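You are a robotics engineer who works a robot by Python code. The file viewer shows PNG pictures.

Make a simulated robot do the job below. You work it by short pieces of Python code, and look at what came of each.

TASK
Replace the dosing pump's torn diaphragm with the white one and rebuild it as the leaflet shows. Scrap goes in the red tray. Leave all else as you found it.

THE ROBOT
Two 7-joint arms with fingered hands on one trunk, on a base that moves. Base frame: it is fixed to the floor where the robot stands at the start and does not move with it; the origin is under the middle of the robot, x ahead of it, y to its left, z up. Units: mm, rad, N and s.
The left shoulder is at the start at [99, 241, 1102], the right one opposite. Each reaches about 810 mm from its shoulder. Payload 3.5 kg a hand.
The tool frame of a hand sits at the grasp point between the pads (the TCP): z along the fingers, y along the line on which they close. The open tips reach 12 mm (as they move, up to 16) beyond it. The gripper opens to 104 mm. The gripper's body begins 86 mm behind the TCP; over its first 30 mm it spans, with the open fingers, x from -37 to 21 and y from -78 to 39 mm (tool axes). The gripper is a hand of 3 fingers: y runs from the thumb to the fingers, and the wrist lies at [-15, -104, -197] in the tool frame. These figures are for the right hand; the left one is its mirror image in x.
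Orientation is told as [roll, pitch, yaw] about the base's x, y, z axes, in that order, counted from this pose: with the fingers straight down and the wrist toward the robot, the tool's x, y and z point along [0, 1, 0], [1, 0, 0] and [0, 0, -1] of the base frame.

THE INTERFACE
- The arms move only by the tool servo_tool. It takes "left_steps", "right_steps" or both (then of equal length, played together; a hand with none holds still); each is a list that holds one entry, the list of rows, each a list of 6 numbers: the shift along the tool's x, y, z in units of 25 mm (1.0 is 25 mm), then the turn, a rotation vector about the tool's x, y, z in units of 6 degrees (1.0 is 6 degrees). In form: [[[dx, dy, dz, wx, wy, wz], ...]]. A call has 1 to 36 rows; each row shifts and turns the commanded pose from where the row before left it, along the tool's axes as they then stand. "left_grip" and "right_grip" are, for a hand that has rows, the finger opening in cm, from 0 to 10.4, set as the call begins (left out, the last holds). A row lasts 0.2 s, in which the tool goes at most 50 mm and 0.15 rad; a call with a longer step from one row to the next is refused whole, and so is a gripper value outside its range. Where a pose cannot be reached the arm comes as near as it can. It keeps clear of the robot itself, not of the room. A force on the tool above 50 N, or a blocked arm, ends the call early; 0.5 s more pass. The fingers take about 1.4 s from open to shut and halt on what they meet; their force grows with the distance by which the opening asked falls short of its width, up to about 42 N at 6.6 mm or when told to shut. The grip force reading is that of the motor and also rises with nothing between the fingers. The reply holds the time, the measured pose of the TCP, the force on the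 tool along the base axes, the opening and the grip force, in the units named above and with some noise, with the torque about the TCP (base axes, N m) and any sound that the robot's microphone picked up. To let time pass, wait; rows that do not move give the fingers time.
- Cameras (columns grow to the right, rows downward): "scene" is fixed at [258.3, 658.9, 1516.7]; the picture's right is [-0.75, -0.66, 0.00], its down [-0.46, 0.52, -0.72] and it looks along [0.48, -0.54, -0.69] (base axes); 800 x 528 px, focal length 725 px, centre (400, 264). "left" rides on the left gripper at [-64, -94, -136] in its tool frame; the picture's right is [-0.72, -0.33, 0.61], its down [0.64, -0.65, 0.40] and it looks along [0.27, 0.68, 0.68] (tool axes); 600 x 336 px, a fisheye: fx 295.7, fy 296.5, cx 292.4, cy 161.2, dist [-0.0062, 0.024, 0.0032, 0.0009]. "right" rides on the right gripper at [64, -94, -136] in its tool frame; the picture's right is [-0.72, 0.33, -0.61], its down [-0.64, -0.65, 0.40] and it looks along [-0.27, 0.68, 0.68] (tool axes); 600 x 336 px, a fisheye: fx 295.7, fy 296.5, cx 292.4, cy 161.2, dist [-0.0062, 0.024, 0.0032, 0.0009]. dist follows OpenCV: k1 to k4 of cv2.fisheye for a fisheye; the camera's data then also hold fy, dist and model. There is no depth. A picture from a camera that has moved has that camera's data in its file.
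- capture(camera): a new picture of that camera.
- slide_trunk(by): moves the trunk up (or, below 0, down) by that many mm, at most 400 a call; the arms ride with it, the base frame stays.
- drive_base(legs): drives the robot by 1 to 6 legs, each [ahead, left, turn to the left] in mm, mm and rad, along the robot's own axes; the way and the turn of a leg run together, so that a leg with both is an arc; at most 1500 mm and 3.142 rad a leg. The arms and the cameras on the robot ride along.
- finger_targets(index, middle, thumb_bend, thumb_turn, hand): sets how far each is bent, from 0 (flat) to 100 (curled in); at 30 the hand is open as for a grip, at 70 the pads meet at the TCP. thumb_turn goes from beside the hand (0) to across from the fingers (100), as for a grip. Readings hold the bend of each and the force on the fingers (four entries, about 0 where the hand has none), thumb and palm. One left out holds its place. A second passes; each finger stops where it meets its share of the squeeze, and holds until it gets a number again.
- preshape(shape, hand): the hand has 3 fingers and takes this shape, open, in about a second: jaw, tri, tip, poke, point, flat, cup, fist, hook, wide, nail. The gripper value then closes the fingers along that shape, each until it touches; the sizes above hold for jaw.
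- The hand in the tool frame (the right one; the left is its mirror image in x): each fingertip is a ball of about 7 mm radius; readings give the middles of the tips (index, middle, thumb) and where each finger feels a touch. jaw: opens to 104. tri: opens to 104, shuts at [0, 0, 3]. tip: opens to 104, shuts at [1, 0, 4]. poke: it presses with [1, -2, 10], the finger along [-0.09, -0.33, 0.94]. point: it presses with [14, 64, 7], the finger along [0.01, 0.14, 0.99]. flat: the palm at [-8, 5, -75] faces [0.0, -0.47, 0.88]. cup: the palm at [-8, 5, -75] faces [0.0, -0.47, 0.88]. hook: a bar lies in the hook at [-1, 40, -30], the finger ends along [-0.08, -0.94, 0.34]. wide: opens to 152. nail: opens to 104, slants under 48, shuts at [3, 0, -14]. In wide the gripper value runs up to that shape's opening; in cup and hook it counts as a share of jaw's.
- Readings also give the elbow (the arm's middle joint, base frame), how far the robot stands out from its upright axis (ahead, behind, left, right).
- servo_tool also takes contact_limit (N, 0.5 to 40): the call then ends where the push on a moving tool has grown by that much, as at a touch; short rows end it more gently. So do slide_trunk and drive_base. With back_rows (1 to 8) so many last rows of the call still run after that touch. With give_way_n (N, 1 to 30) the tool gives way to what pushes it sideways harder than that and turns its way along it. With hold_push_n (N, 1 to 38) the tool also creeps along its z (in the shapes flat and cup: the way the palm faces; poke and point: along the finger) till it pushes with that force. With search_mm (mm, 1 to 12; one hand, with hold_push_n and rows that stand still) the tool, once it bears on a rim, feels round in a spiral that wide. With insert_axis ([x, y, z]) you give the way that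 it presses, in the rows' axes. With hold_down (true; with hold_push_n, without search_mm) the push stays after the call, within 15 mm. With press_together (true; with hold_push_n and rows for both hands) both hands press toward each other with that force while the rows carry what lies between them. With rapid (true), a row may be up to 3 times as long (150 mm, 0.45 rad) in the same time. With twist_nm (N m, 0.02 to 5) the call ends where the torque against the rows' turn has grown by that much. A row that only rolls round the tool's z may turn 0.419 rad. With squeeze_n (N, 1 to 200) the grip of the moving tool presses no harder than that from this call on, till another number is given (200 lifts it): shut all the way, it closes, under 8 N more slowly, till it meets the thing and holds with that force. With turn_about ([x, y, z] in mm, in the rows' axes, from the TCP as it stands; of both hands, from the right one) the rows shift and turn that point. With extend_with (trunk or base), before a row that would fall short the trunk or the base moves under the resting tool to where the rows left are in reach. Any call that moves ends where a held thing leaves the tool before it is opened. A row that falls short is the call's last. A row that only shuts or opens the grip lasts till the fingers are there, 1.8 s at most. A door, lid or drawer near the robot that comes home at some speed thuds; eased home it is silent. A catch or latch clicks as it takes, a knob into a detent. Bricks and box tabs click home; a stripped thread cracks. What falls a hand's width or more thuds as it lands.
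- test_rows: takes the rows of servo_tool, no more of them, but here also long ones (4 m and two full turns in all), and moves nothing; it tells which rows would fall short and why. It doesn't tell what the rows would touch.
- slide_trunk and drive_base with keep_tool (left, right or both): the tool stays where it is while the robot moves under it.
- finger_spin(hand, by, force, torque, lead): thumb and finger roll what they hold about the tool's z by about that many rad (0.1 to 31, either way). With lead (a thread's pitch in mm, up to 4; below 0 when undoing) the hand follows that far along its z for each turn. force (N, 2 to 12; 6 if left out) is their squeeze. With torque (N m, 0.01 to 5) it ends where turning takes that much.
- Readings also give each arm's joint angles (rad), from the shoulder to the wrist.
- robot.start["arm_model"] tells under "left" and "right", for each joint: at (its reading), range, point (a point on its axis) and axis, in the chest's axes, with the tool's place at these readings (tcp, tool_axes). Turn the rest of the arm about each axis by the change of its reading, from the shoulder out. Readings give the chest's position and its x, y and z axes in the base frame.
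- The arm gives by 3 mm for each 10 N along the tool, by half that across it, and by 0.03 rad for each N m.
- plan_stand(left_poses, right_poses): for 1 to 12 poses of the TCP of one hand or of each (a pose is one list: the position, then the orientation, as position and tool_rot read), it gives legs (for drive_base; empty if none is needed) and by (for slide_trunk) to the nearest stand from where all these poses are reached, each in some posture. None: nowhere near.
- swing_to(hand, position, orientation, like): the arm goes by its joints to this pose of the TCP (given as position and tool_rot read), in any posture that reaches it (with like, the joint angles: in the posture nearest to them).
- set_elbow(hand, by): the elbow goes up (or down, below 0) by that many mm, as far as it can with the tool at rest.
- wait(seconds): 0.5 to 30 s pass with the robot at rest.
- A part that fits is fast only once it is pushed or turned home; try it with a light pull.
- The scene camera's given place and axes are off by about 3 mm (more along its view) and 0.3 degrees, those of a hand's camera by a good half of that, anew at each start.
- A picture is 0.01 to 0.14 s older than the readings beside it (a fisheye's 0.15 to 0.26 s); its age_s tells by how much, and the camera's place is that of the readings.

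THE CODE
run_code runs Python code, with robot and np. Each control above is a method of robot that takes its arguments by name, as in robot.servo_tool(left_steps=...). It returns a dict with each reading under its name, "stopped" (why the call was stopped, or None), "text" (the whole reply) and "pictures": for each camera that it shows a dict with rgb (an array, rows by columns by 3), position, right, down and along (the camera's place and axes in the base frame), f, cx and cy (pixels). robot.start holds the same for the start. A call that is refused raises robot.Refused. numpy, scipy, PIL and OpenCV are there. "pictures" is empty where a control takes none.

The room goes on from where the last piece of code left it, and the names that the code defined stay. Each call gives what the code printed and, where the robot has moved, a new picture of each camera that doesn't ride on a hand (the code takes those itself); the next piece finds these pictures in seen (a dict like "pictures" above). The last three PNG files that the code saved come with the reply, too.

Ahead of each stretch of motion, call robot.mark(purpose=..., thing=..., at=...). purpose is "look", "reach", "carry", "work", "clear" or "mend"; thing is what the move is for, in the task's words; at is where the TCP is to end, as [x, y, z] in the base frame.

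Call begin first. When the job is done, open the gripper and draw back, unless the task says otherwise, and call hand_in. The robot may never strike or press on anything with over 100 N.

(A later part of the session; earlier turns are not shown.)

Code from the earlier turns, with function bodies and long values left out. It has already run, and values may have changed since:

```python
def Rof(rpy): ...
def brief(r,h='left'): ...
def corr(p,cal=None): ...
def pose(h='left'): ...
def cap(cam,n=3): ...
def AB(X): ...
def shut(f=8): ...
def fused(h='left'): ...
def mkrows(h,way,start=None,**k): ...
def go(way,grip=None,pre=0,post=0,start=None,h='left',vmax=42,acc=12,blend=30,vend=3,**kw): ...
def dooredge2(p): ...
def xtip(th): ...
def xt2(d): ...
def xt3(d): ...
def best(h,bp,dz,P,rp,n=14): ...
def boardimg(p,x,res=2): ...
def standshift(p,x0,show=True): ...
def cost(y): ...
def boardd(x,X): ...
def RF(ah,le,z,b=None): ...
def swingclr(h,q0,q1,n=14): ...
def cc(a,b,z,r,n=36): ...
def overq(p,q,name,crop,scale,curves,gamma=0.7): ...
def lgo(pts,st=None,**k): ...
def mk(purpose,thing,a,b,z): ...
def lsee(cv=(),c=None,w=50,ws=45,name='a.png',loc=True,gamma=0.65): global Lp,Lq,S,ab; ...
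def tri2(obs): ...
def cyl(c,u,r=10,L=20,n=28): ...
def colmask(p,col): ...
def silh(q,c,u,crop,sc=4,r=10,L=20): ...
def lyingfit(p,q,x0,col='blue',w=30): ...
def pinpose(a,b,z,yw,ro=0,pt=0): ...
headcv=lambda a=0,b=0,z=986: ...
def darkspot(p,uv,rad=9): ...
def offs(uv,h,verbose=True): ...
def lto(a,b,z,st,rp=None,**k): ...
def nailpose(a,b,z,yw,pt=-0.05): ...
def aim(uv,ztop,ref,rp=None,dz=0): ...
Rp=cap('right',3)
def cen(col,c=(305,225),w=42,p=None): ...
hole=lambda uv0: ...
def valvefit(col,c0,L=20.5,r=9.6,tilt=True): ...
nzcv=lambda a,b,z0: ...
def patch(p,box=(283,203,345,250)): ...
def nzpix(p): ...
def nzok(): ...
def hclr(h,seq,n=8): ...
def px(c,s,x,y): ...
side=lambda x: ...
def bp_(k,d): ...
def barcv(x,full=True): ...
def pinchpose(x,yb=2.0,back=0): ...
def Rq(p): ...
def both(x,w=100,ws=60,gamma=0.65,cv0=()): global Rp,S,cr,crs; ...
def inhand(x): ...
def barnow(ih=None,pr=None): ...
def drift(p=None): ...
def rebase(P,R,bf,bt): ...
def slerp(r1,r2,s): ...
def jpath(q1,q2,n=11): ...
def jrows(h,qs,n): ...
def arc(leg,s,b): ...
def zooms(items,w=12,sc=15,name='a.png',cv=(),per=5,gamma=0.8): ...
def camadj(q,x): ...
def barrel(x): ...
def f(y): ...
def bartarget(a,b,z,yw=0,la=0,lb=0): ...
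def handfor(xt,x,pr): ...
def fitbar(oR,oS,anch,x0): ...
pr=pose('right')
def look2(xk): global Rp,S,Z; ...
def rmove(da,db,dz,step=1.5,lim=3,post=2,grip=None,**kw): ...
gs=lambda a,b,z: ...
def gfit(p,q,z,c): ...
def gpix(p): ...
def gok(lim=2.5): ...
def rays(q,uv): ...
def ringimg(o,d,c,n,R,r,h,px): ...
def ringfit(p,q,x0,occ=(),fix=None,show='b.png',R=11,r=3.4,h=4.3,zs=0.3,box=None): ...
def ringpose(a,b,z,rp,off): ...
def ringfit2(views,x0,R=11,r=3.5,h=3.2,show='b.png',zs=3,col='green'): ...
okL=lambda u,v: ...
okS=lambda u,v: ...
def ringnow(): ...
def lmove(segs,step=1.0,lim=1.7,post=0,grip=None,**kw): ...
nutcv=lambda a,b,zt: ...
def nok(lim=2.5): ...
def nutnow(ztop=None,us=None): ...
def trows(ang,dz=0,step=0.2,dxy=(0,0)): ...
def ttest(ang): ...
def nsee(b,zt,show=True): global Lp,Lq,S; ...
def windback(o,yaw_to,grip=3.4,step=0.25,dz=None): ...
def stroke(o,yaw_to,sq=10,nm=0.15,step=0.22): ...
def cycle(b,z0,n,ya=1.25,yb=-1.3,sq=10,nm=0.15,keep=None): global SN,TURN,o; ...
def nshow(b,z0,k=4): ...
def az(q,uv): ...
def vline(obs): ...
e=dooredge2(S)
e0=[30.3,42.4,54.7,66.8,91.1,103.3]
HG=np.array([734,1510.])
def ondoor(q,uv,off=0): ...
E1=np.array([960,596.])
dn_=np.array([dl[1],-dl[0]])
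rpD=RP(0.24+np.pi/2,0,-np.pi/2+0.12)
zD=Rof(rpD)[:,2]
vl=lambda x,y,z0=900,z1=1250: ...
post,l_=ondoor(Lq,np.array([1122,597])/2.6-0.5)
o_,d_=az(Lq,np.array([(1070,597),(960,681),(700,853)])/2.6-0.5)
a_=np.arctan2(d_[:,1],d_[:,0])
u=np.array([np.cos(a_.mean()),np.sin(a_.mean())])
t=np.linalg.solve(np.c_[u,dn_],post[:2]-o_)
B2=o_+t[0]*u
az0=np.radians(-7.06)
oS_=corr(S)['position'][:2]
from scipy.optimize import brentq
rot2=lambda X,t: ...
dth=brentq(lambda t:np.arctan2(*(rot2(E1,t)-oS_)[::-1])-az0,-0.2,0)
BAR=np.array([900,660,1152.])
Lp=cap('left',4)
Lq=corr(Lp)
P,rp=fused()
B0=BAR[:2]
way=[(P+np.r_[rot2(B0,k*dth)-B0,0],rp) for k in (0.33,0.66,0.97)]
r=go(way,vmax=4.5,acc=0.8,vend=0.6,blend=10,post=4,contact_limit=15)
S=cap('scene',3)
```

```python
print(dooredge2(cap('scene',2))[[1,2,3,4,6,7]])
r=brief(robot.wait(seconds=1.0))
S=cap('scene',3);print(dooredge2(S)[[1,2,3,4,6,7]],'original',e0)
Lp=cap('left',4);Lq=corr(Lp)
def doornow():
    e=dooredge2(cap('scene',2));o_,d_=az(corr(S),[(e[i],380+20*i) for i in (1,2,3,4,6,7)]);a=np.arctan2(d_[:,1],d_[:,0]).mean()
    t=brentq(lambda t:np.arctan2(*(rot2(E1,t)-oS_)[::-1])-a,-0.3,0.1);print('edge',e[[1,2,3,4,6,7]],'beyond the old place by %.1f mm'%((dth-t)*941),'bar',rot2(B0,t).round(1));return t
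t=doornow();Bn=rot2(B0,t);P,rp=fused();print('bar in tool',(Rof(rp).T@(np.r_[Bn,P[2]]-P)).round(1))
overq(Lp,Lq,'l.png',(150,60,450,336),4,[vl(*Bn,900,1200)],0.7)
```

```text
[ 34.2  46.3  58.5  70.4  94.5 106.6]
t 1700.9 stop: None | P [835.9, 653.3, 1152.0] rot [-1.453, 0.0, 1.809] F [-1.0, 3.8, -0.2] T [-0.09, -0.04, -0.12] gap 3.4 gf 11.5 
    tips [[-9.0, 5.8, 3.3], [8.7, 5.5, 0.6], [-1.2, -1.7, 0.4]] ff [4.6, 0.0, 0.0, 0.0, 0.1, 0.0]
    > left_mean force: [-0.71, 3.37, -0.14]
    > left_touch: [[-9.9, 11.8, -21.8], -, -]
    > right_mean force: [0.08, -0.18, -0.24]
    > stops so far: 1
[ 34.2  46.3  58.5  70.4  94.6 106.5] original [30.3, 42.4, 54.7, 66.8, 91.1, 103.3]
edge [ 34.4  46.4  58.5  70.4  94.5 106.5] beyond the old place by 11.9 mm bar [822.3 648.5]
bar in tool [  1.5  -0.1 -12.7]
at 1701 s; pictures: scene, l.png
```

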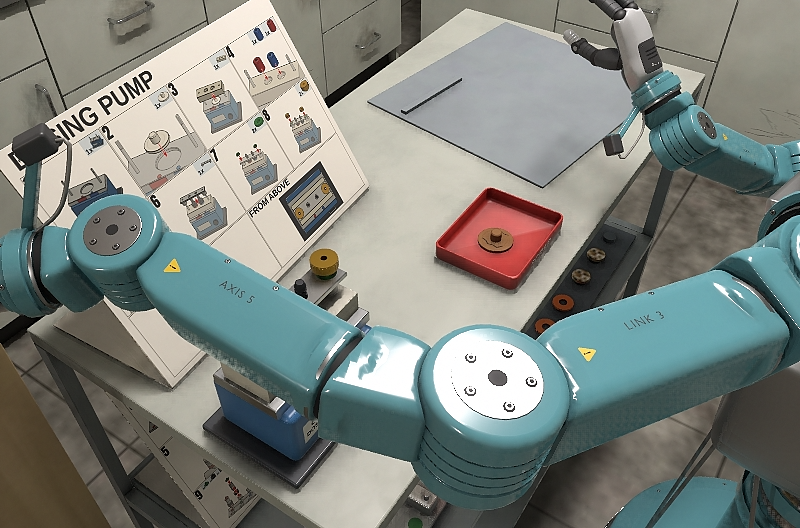

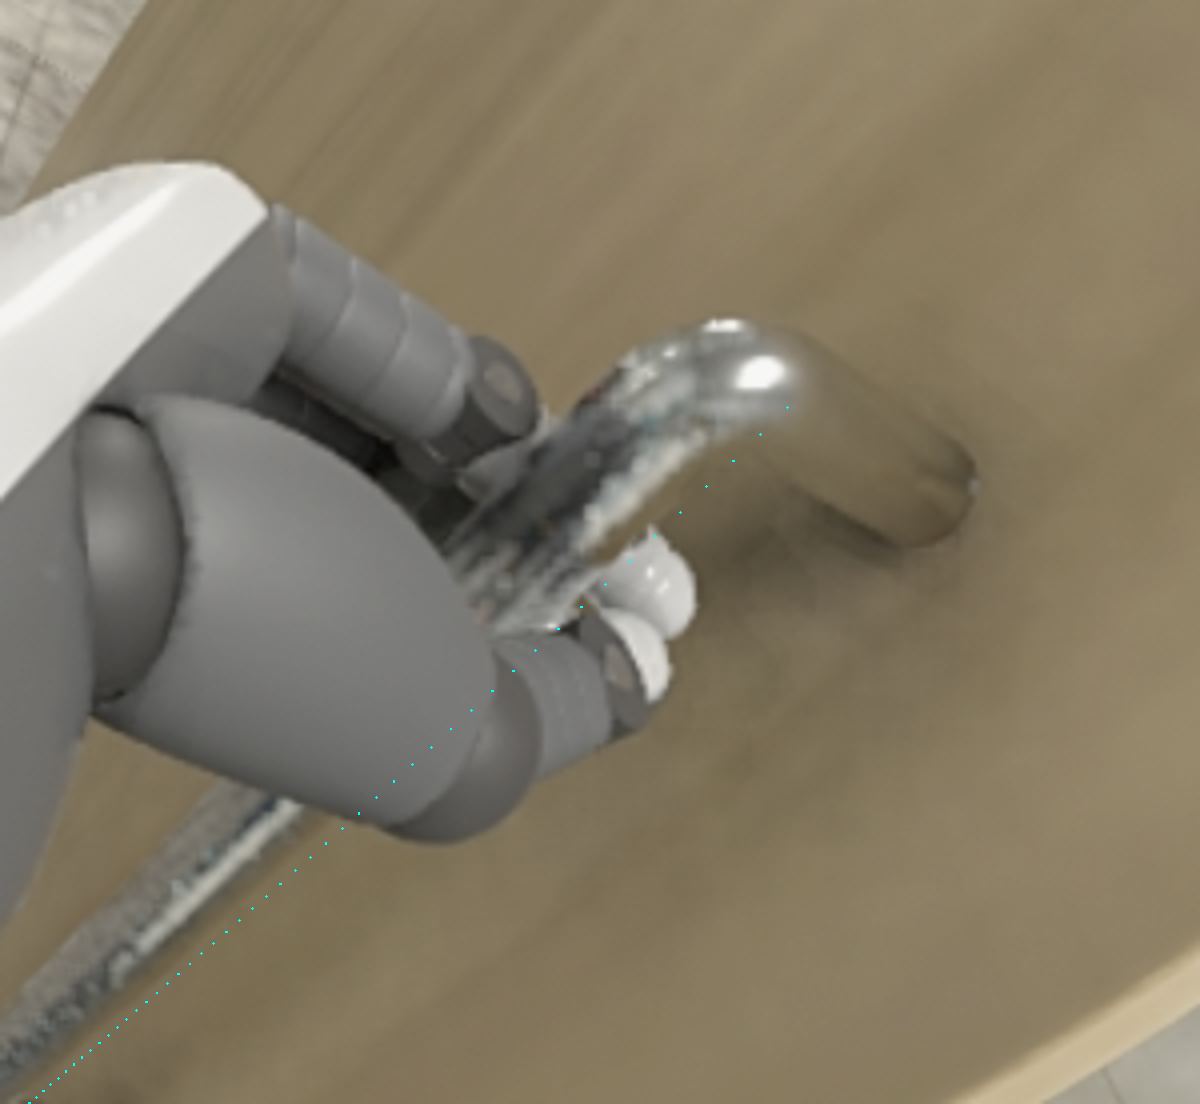

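```python
d=rot2(B0,dth)-Bn;d=d*0.92;print(d)
P,rp=fused()
r=go([(P+np.r_[d,0],rp)],vmax=1.0,acc=0.3,vend=0.3,post=4)
t=doornow()
```

```text
[10.05  1.1 ]
t 1702.5 stop: stopped in row 6 (left hand): the held thing left the tool; the commanded pose is now the measured one | P [838.5, 654.8, 1152.5] rot [-1.454, 0.001, 1.808] F [-0.2, 2.9, 0.7] T [-0.05, 0.03, -0.07] gap 3.4 gf 12.5 
    tips [[-9.8, 4.4, 4.4], [8.7, 5.5, 0.6], [-1.2, -1.7, 0.4]] ff [3.7, 0.0, 0.1, 0.0, 0.1, 0.0]
    > left_touch: [[-10.4, 12.7, -22.3], -, -]
    > left joints allow a turn about the tool's z of: [0.524, -1.047]
    > stops so far: 1
    > stopped in row 6 (left hand): the held thing left the tool; the commanded pose is now the measured one
    rows 13 camP [ 837.4  653.3 1153. ] [-1.4541, -0.0021, 1.8085] q [2.189, 1.368, -1.862, 1.091, 0.307, -0.724, 2.78] elbow [403.1, 421.8, 1126.3]
edge [ 33.7  45.9  58.   70.1  94.1 106.1] beyond the old place by 10.4 mm bar [823.7 648.6]
at 1703 s; pictures: scene
```

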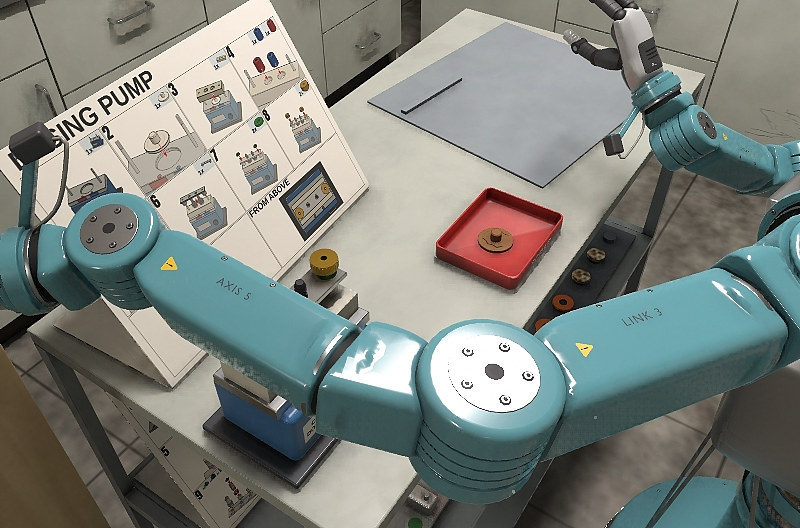

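```python
import inspect
print(rpD, zD)
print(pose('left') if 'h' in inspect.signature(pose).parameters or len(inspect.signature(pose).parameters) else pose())
```

```text
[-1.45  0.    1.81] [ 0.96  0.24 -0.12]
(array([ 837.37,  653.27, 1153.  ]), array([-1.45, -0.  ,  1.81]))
at 1703 s; pictures: none, as the robot has not moved
```

```python
from PIL import Image
t=doornow()
pl=robot.capture(camera='left')['pictures']['left']
ps=robot.capture(camera='scene')['pictures']['scene']
Image.fromarray(pl['rgb']).resize((1200,672)).save('/tmp/l.png')
Image.fromarray(ps['rgb']).resize((1600,1056)).save('/tmp/s.png')
```

```text
edge [ 33.7  45.8  58.   70.   94.1 106.1] beyond the old place by 10.3 mm bar [823.8 648.6]
at 1703 s; pictures: l.png, s.png
```

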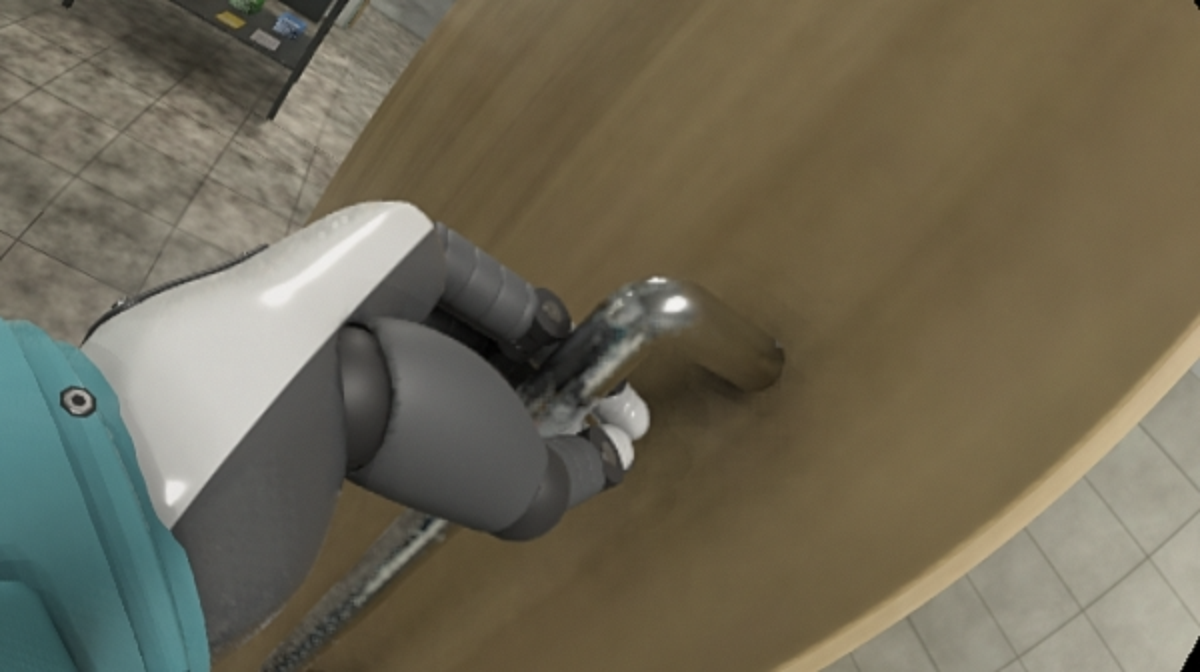

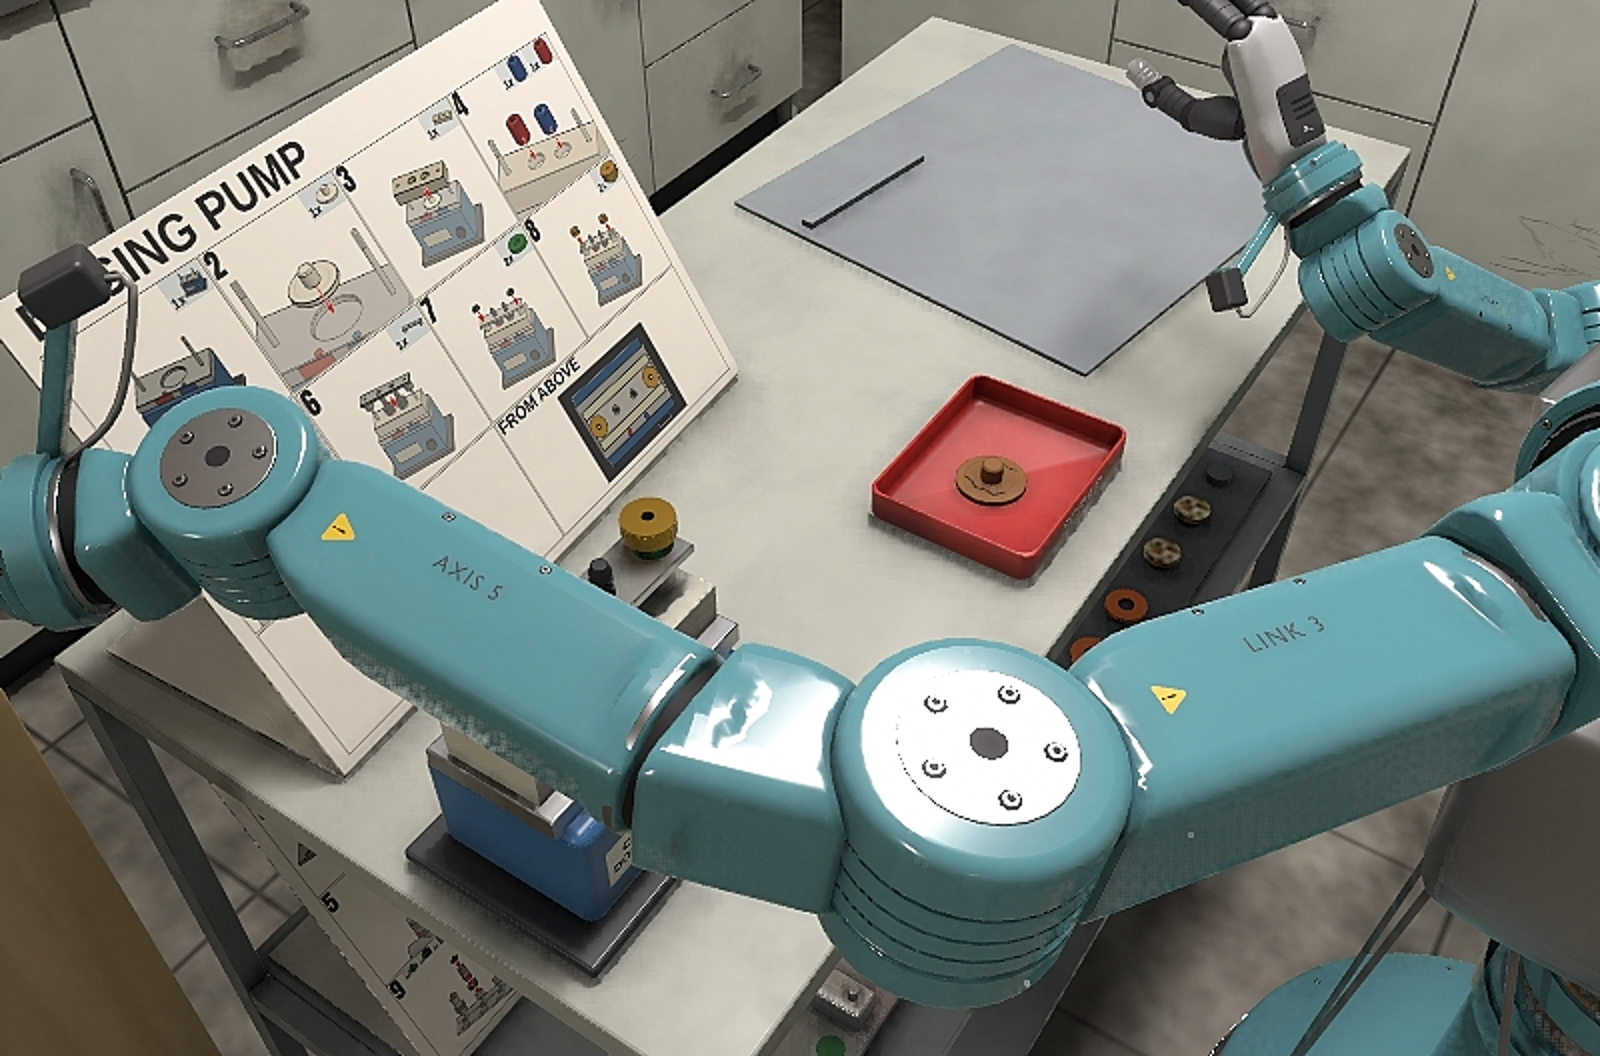

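```python
P,rp=fused('left')
robot.mark(purpose='clear',thing='door pull bar',at=[float(v) for v in P-150*zD])
r=brief(robot.servo_tool(left_steps=[[[0]*6]*4],left_grip=8.0),'left')
doornow()
pl=robot.capture(camera='left')['pictures']['left']
Image.fromarray(pl['rgb']).resize((1200,672)).save('/tmp/l.png')
Image.fromarray(robot.start['pictures']['scene']['rgb']).resize((1600,1056)).save('/tmp/s0.png')
```

```text
t 1704.1 stop: None | P [838.3, 654.4, 1151.7] rot [-1.454, -0.002, 1.812] F [0.0, -0.5, -0.8] T [-0.01, -0.01, 0.02] gap 81.2 gf 0.0 
    tips [[-9.2, 47.4, 3.5], [8.5, 47.1, 4.5], [-0.1, -47.5, 2.7]] ff [0.0, 0.0, 0.1, 0.0, 0.0, 0.0]
    > left_mean force: [0.16, 0.85, -0.02]
    > right_mean force: [0.2, 0.05, -0.04]
    > left joints allow a turn about the tool's z of: [0.524, -1.047]
    > stops so far: 1
edge [ 33.8  45.9  58.   70.1  94.2 106.1] beyond the old place by 10.5 mm bar [823.6 648.6]
at 1704 s; pictures: scene, l.png, s0.png
```

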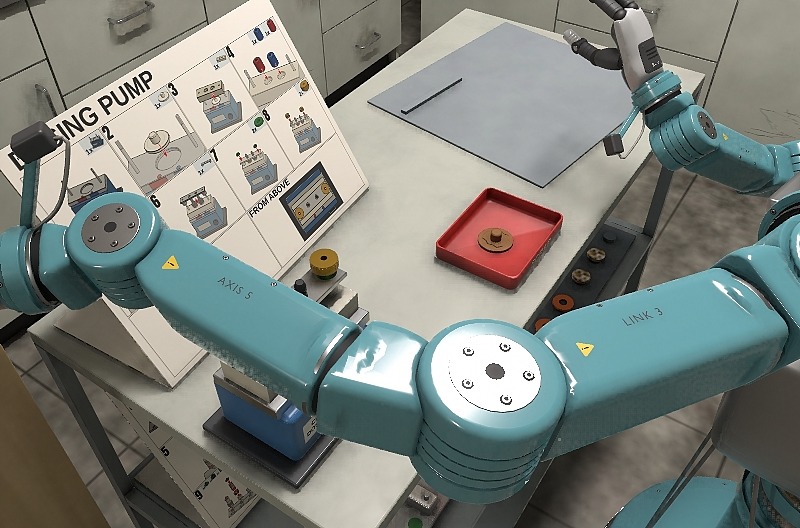

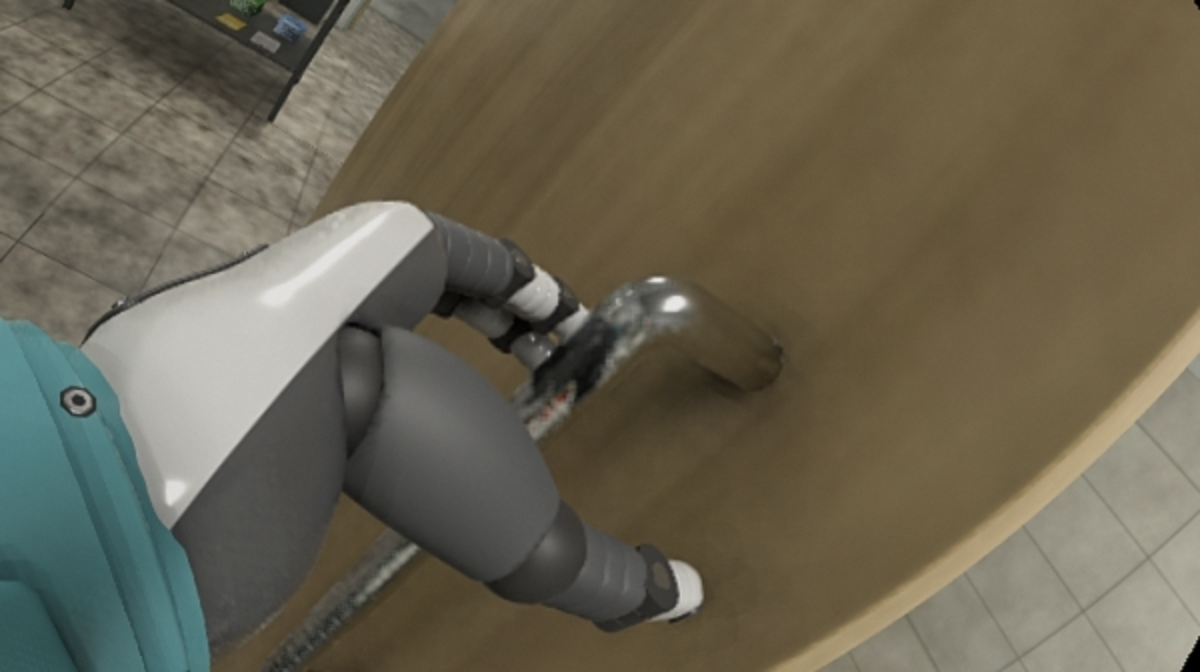

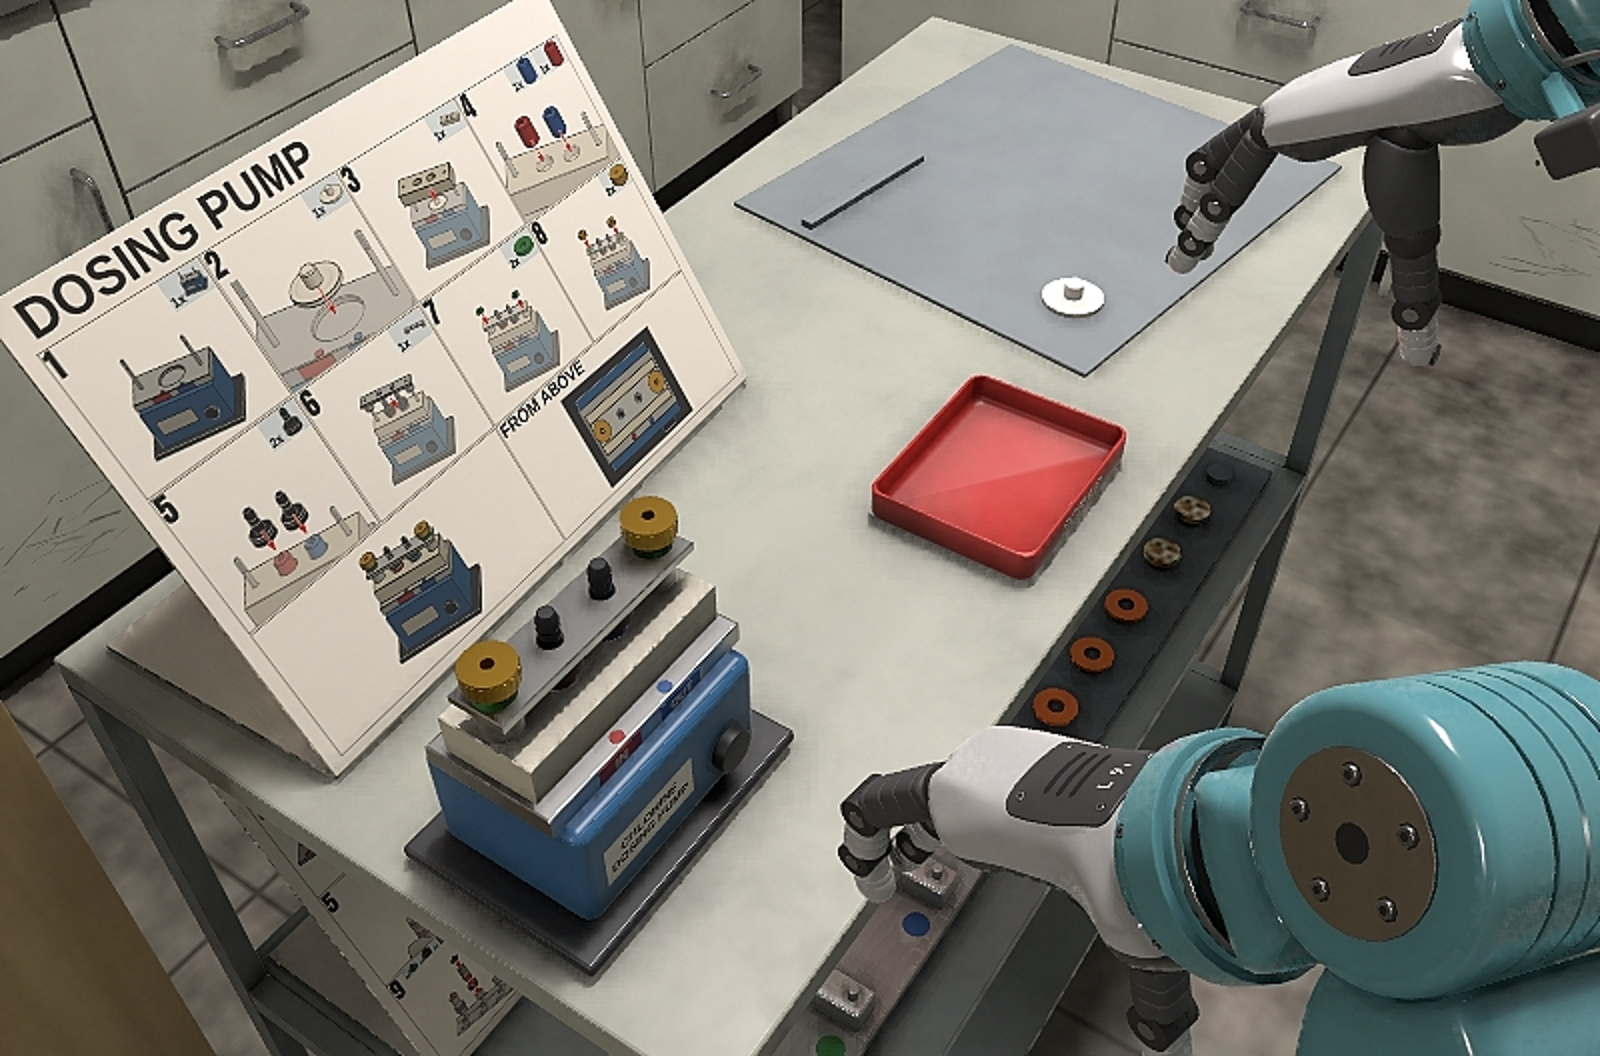

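```python
print({k:v for k,v in r.items() if k not in('pictures','text')})
P,rp=fused('left')
for way in ([(P-150*zD,rp)],[(P-130*zD,rp),(P-260*zD+np.array([0,0,10]),rp)]):
    rows=mkrows('left',way,None,vmax=42,acc=12,blend=30,vend=3)
    print(len(rows),way[-1][0].round(0),robot.test_rows(left_steps=[rows])['text'])
```

```text
{'stopped': None, 't': 1704.1, 'left_position': [838.3, 654.4, 1151.7], 'left_tool_rot': [-1.454, -0.002, 1.812], 'left_wrist_force': [0.0, -0.5, -0.8], 'left_mean force': [0.16, 0.85, -0.02], 'left_ft_torque': [-0.01, -0.01, 0.02], 'left_finger_gap': 81.2, 'left_finger_force': 0.0, 'left_shape': 'tri', 'left_bend': [39.0, 39.0, 39.0, 99.0], 'left_finger forces': [0.0, 0.0, 0.1, 0.0, 0.0, 0.0], 'left_fingertips': [[-9.2, 47.4, 3.5], [8.5, 47.1, 4.5], [-0.1, -47.5, 2.7]], 'left_joint angles': [2.189, 1.37, -1.864, 1.094, 0.302, -0.728, 2.784], 'left_elbow': [403.1, 421.8, 1126.3], 'right_position': [717.6, -201.1, 1081.1], 'right_tool_rot': [2.198, -1.568, -2.346], 'right_wrist_force': [-0.4, -0.7, -0.7], 'right_mean force': [0.2, 0.05, -0.04], 'right_ft_torque': [0.0, 0.02, -0.01], 'right_finger_gap': 44.7, 'right_finger_force': 0.2, 'right_shape': 'wide', 'right_bend': [53.0, 53.0, 53.0, 100.0], 'right_finger forces': [0.0, 0.1, 0.1, 0.1, 0.1, 0.0], 'right_fingertips': [[5.8, 29.3, 3.2], [-10.8, 29.8, 5.0], [-0.2, -30.0, 2.5]], 'right_joint angles': [0.73, 0.265, -0.949, 2.124, -1.386, -1.047, 1.246], 'right_elbow': [403.3, -405.4, 846.8], "left joints allow a turn about the tool's z of": [0.524, -1.047], 'trunk travel left (down, up)': [-199.0, 555.0], 'robot x, y, heading': [171.5, -86.0, -0.094], 'stands out': [624.0, 240.0, 859.0, 367.0], 'chest position': [252.5, -94.6, 1104.7], 'chest axes': [[0.9708, -0.0906, -0.2222], [0.093, 0.9957,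 0.0], [0.2213, -0.0207, 0.975]], 'stops so far': 1}
8 [ 694.  617. 1169.] every row is in reach
left fingertips at the last pose, as now bent (base frame): [[687.0, 665.0, 1179.0], [686.0, 665.0, 1162.0], [708.0, 572.0, 1170.0]]
10 [ 588.  592. 1192.] every row is in reach
left fingertips at the last pose, as now bent (base frame): [[582.0, 639.0, 1203.0], [580.0, 639.0, 1186.0], [602.0, 546.0, 1194.0]]
at 1704 s; pictures: scene
```

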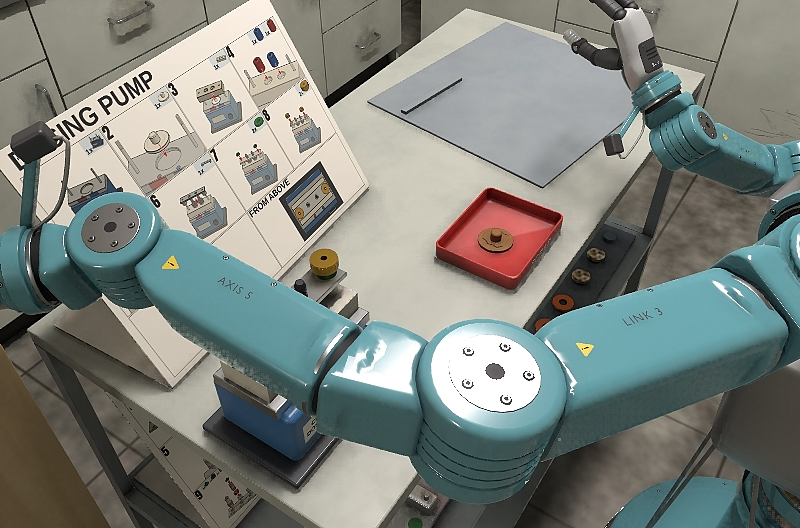

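```python
P,rp=fused('left')
robot.mark(purpose='clear',thing='door pull bar',at=[float(v) for v in P-260*zD+np.array([0,0,10])])
r=go([(P-130*zD,rp),(P-260*zD+np.array([0,0,10]),rp)],vmax=36,acc=9)
doornow()
ps=robot.capture(camera='scene')['pictures']['scene']
Image.fromarray(ps['rgb']).resize((1600,1056)).save('/tmp/s.png')
pl=robot.capture(camera='left')['pictures']['left']
Image.fromarray(pl['rgb']).resize((1200,672)).save('/tmp/l.png')
pr=robot.capture(camera='right')['pictures']['right']
Image.fromarray(pr['rgb']).resize((1200,672)).save('/tmp/r.png')
```

```text
t 1706.9 stop: None | P [587.5, 593.7, 1194.3] rot [-1.454, -0.002, 1.812] F [0.4, -1.0, -0.5] T [-0.04, -0.01, 0.02] gap 81.3 gf 0.1 
    tips [[-9.2, 47.4, 3.5], [8.5, 47.1, 4.5], [-0.1, -47.5, 2.7]] ff [0.0, 0.1, 0.0, 0.1, 0.1, 0.0]
    > left joints allow a turn about the tool's z of: [6.283, -1.571]
    > stops so far: 1
    rows 12 camP [ 588.4  592.1 1194.5] [-1.4547, -0.0018, 1.8114] q [2.36, 2.14, -1.457, 2.089, 0.532, -1.141, 2.26] elbow [200.5, 421.2, 1028.2]
Traceback (most recent call last):
  File "code574", line 4, in <module>
    doornow()
    ~~~~~~~^^
  File "code568", line 7, in doornow
    t=brentq(lambda t:np.arctan2(*(rot2(E1,t)-oS_)[::-1])-a,-0.3,0.1);print('edge',e[[1,2,3,4,6,7]],'beyond the old place by %.1f mm'%((dth-t)*941),'bar',rot2(B0,t).round(1));return t
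ValueError: The function value at x=-0.3 is NaN; solver cannot continue.
at 1707 s; pictures: scene
```

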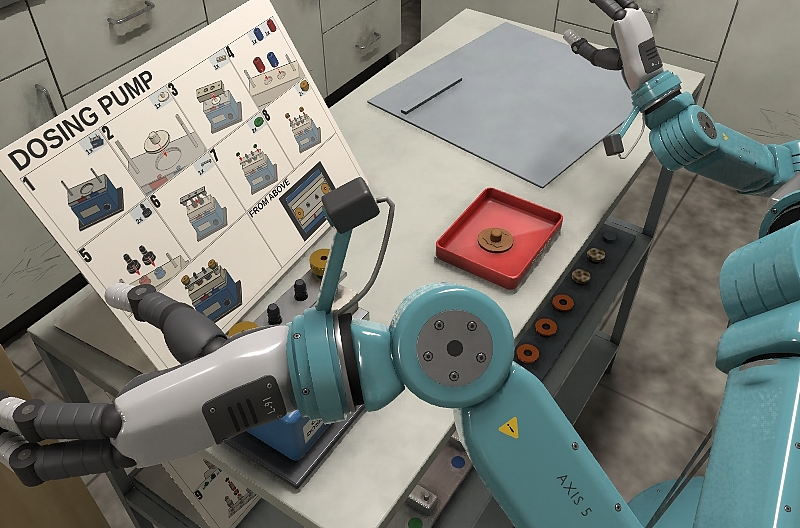

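```python
print(dooredge2(cap('scene',2)))
ps=robot.capture(camera='scene')['pictures']['scene']
Image.fromarray(ps['rgb']).resize((1600,1056)).save('/tmp/s.png')
pl=robot.capture(camera='left')['pictures']['left']
Image.fromarray(pl['rgb']).resize((1200,672)).save('/tmp/l.png')
pr=robot.capture(camera='right')['pictures']['right']
Image.fromarray(pr['rgb']).resize((1200,672)).save('/tmp/r.png')
```

```text
[ 21.7  81.2   nan   nan   nan  66.5  94.1 106.1]
at 1707 s; pictures: s.png, l.png, r.png
```

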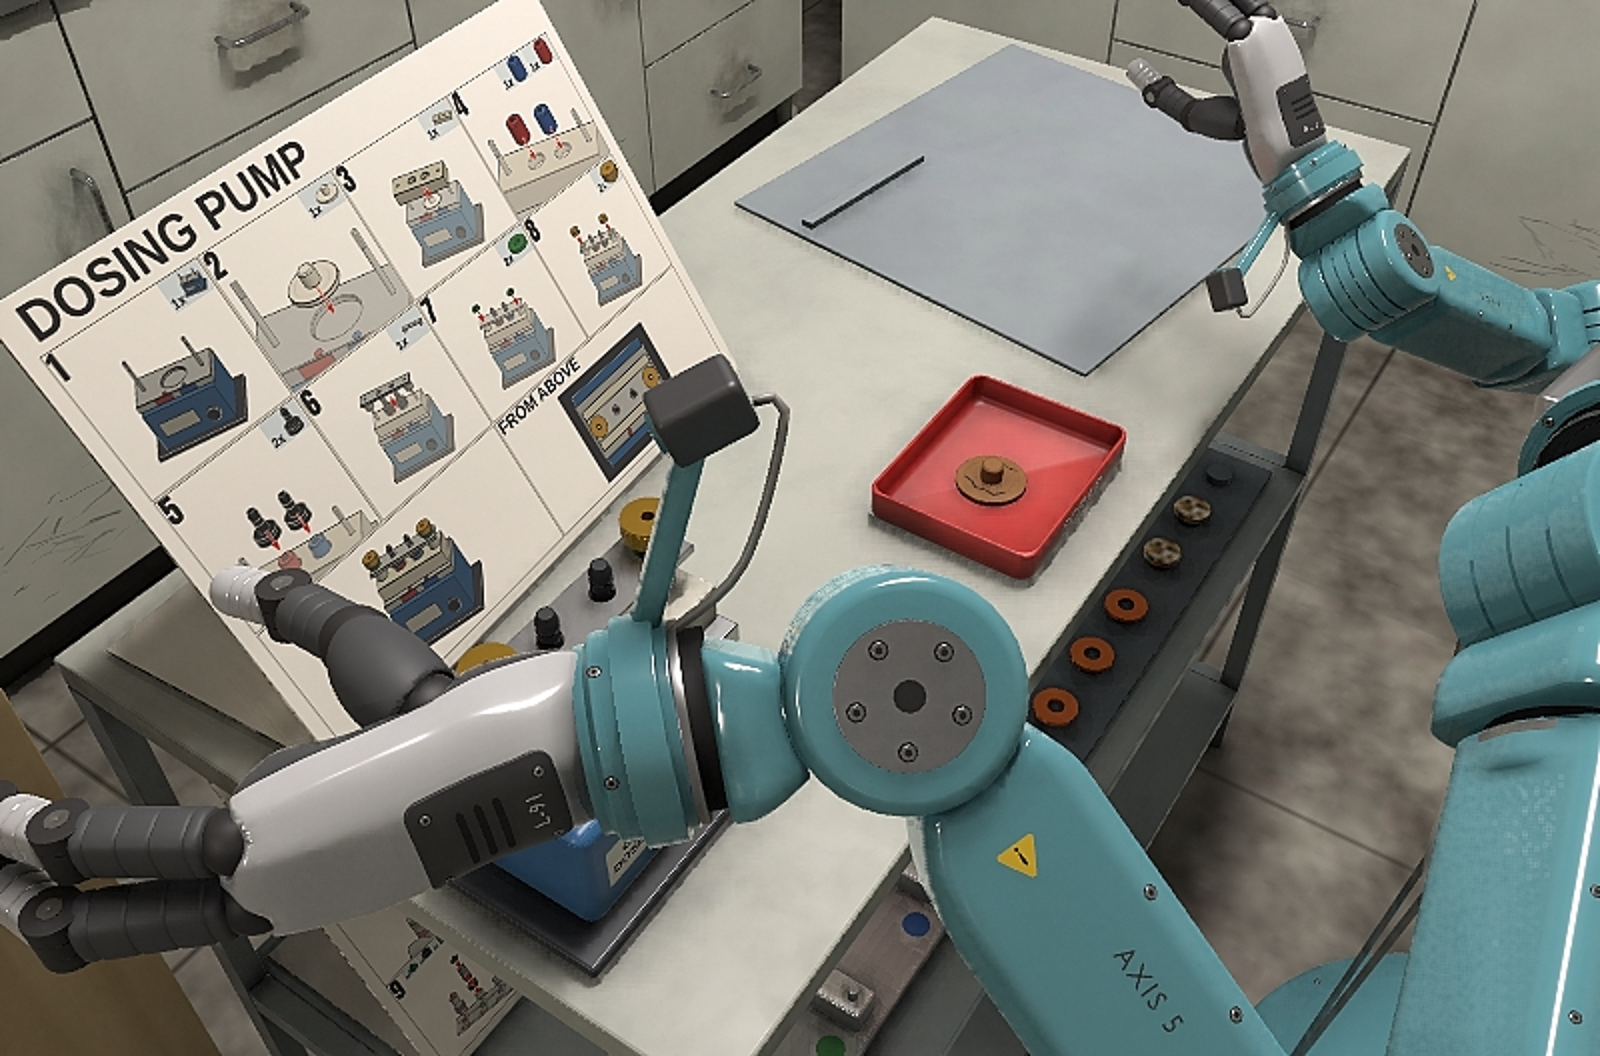

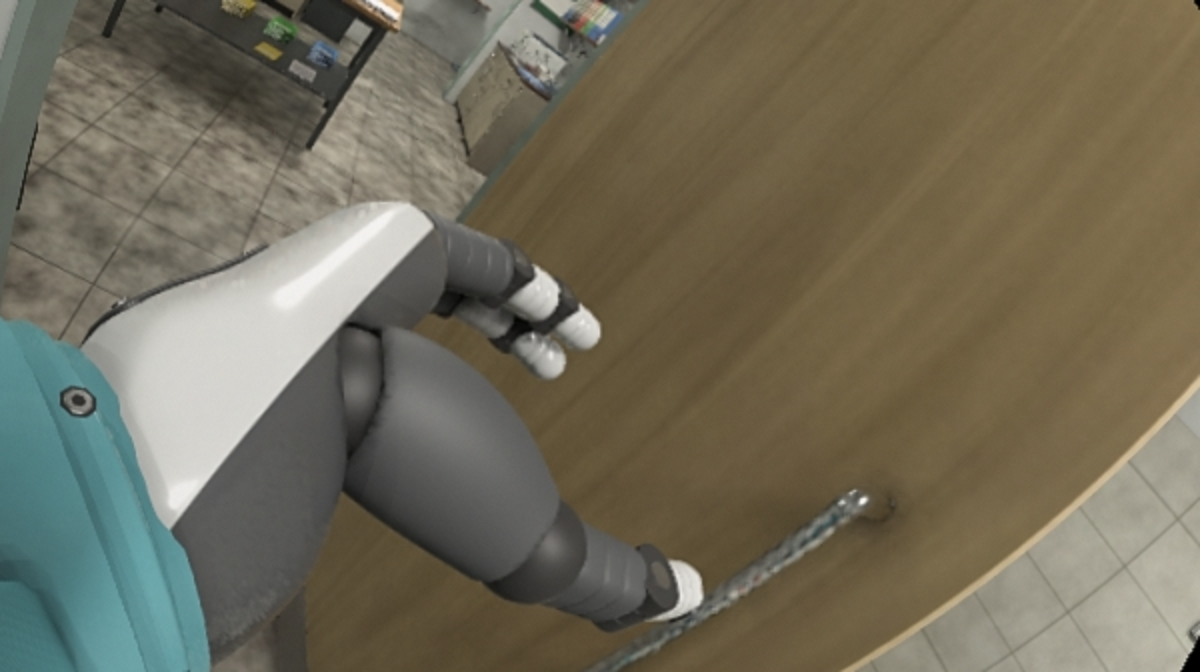

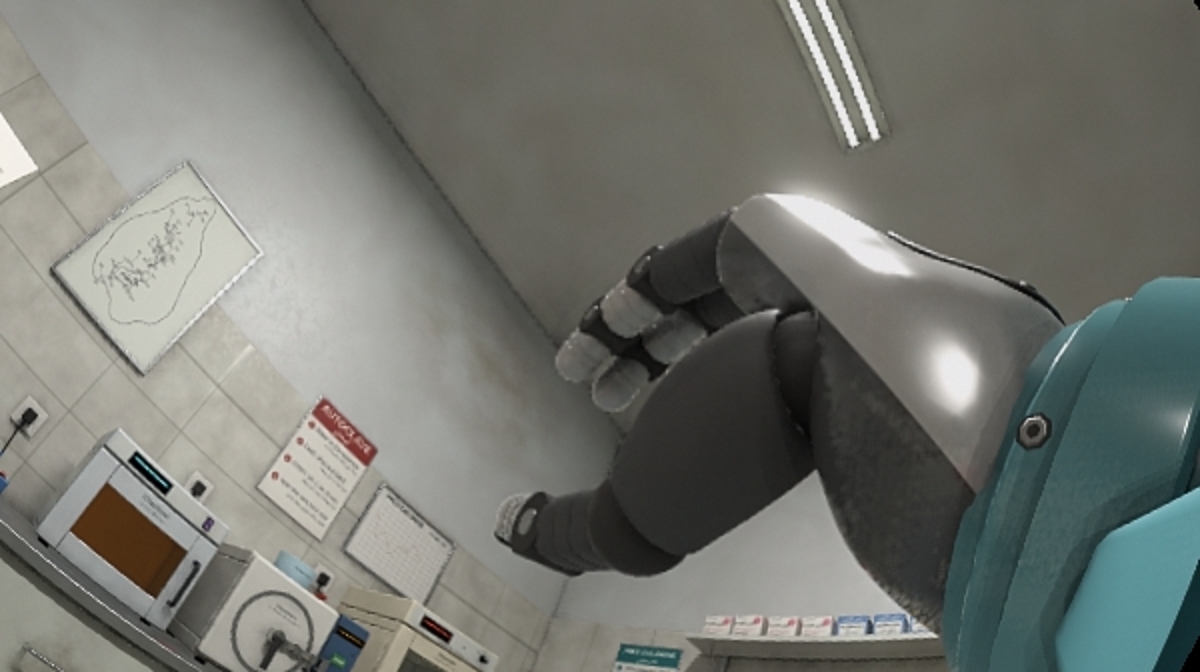

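Request:
hand_in()

```text
Handed in.
```

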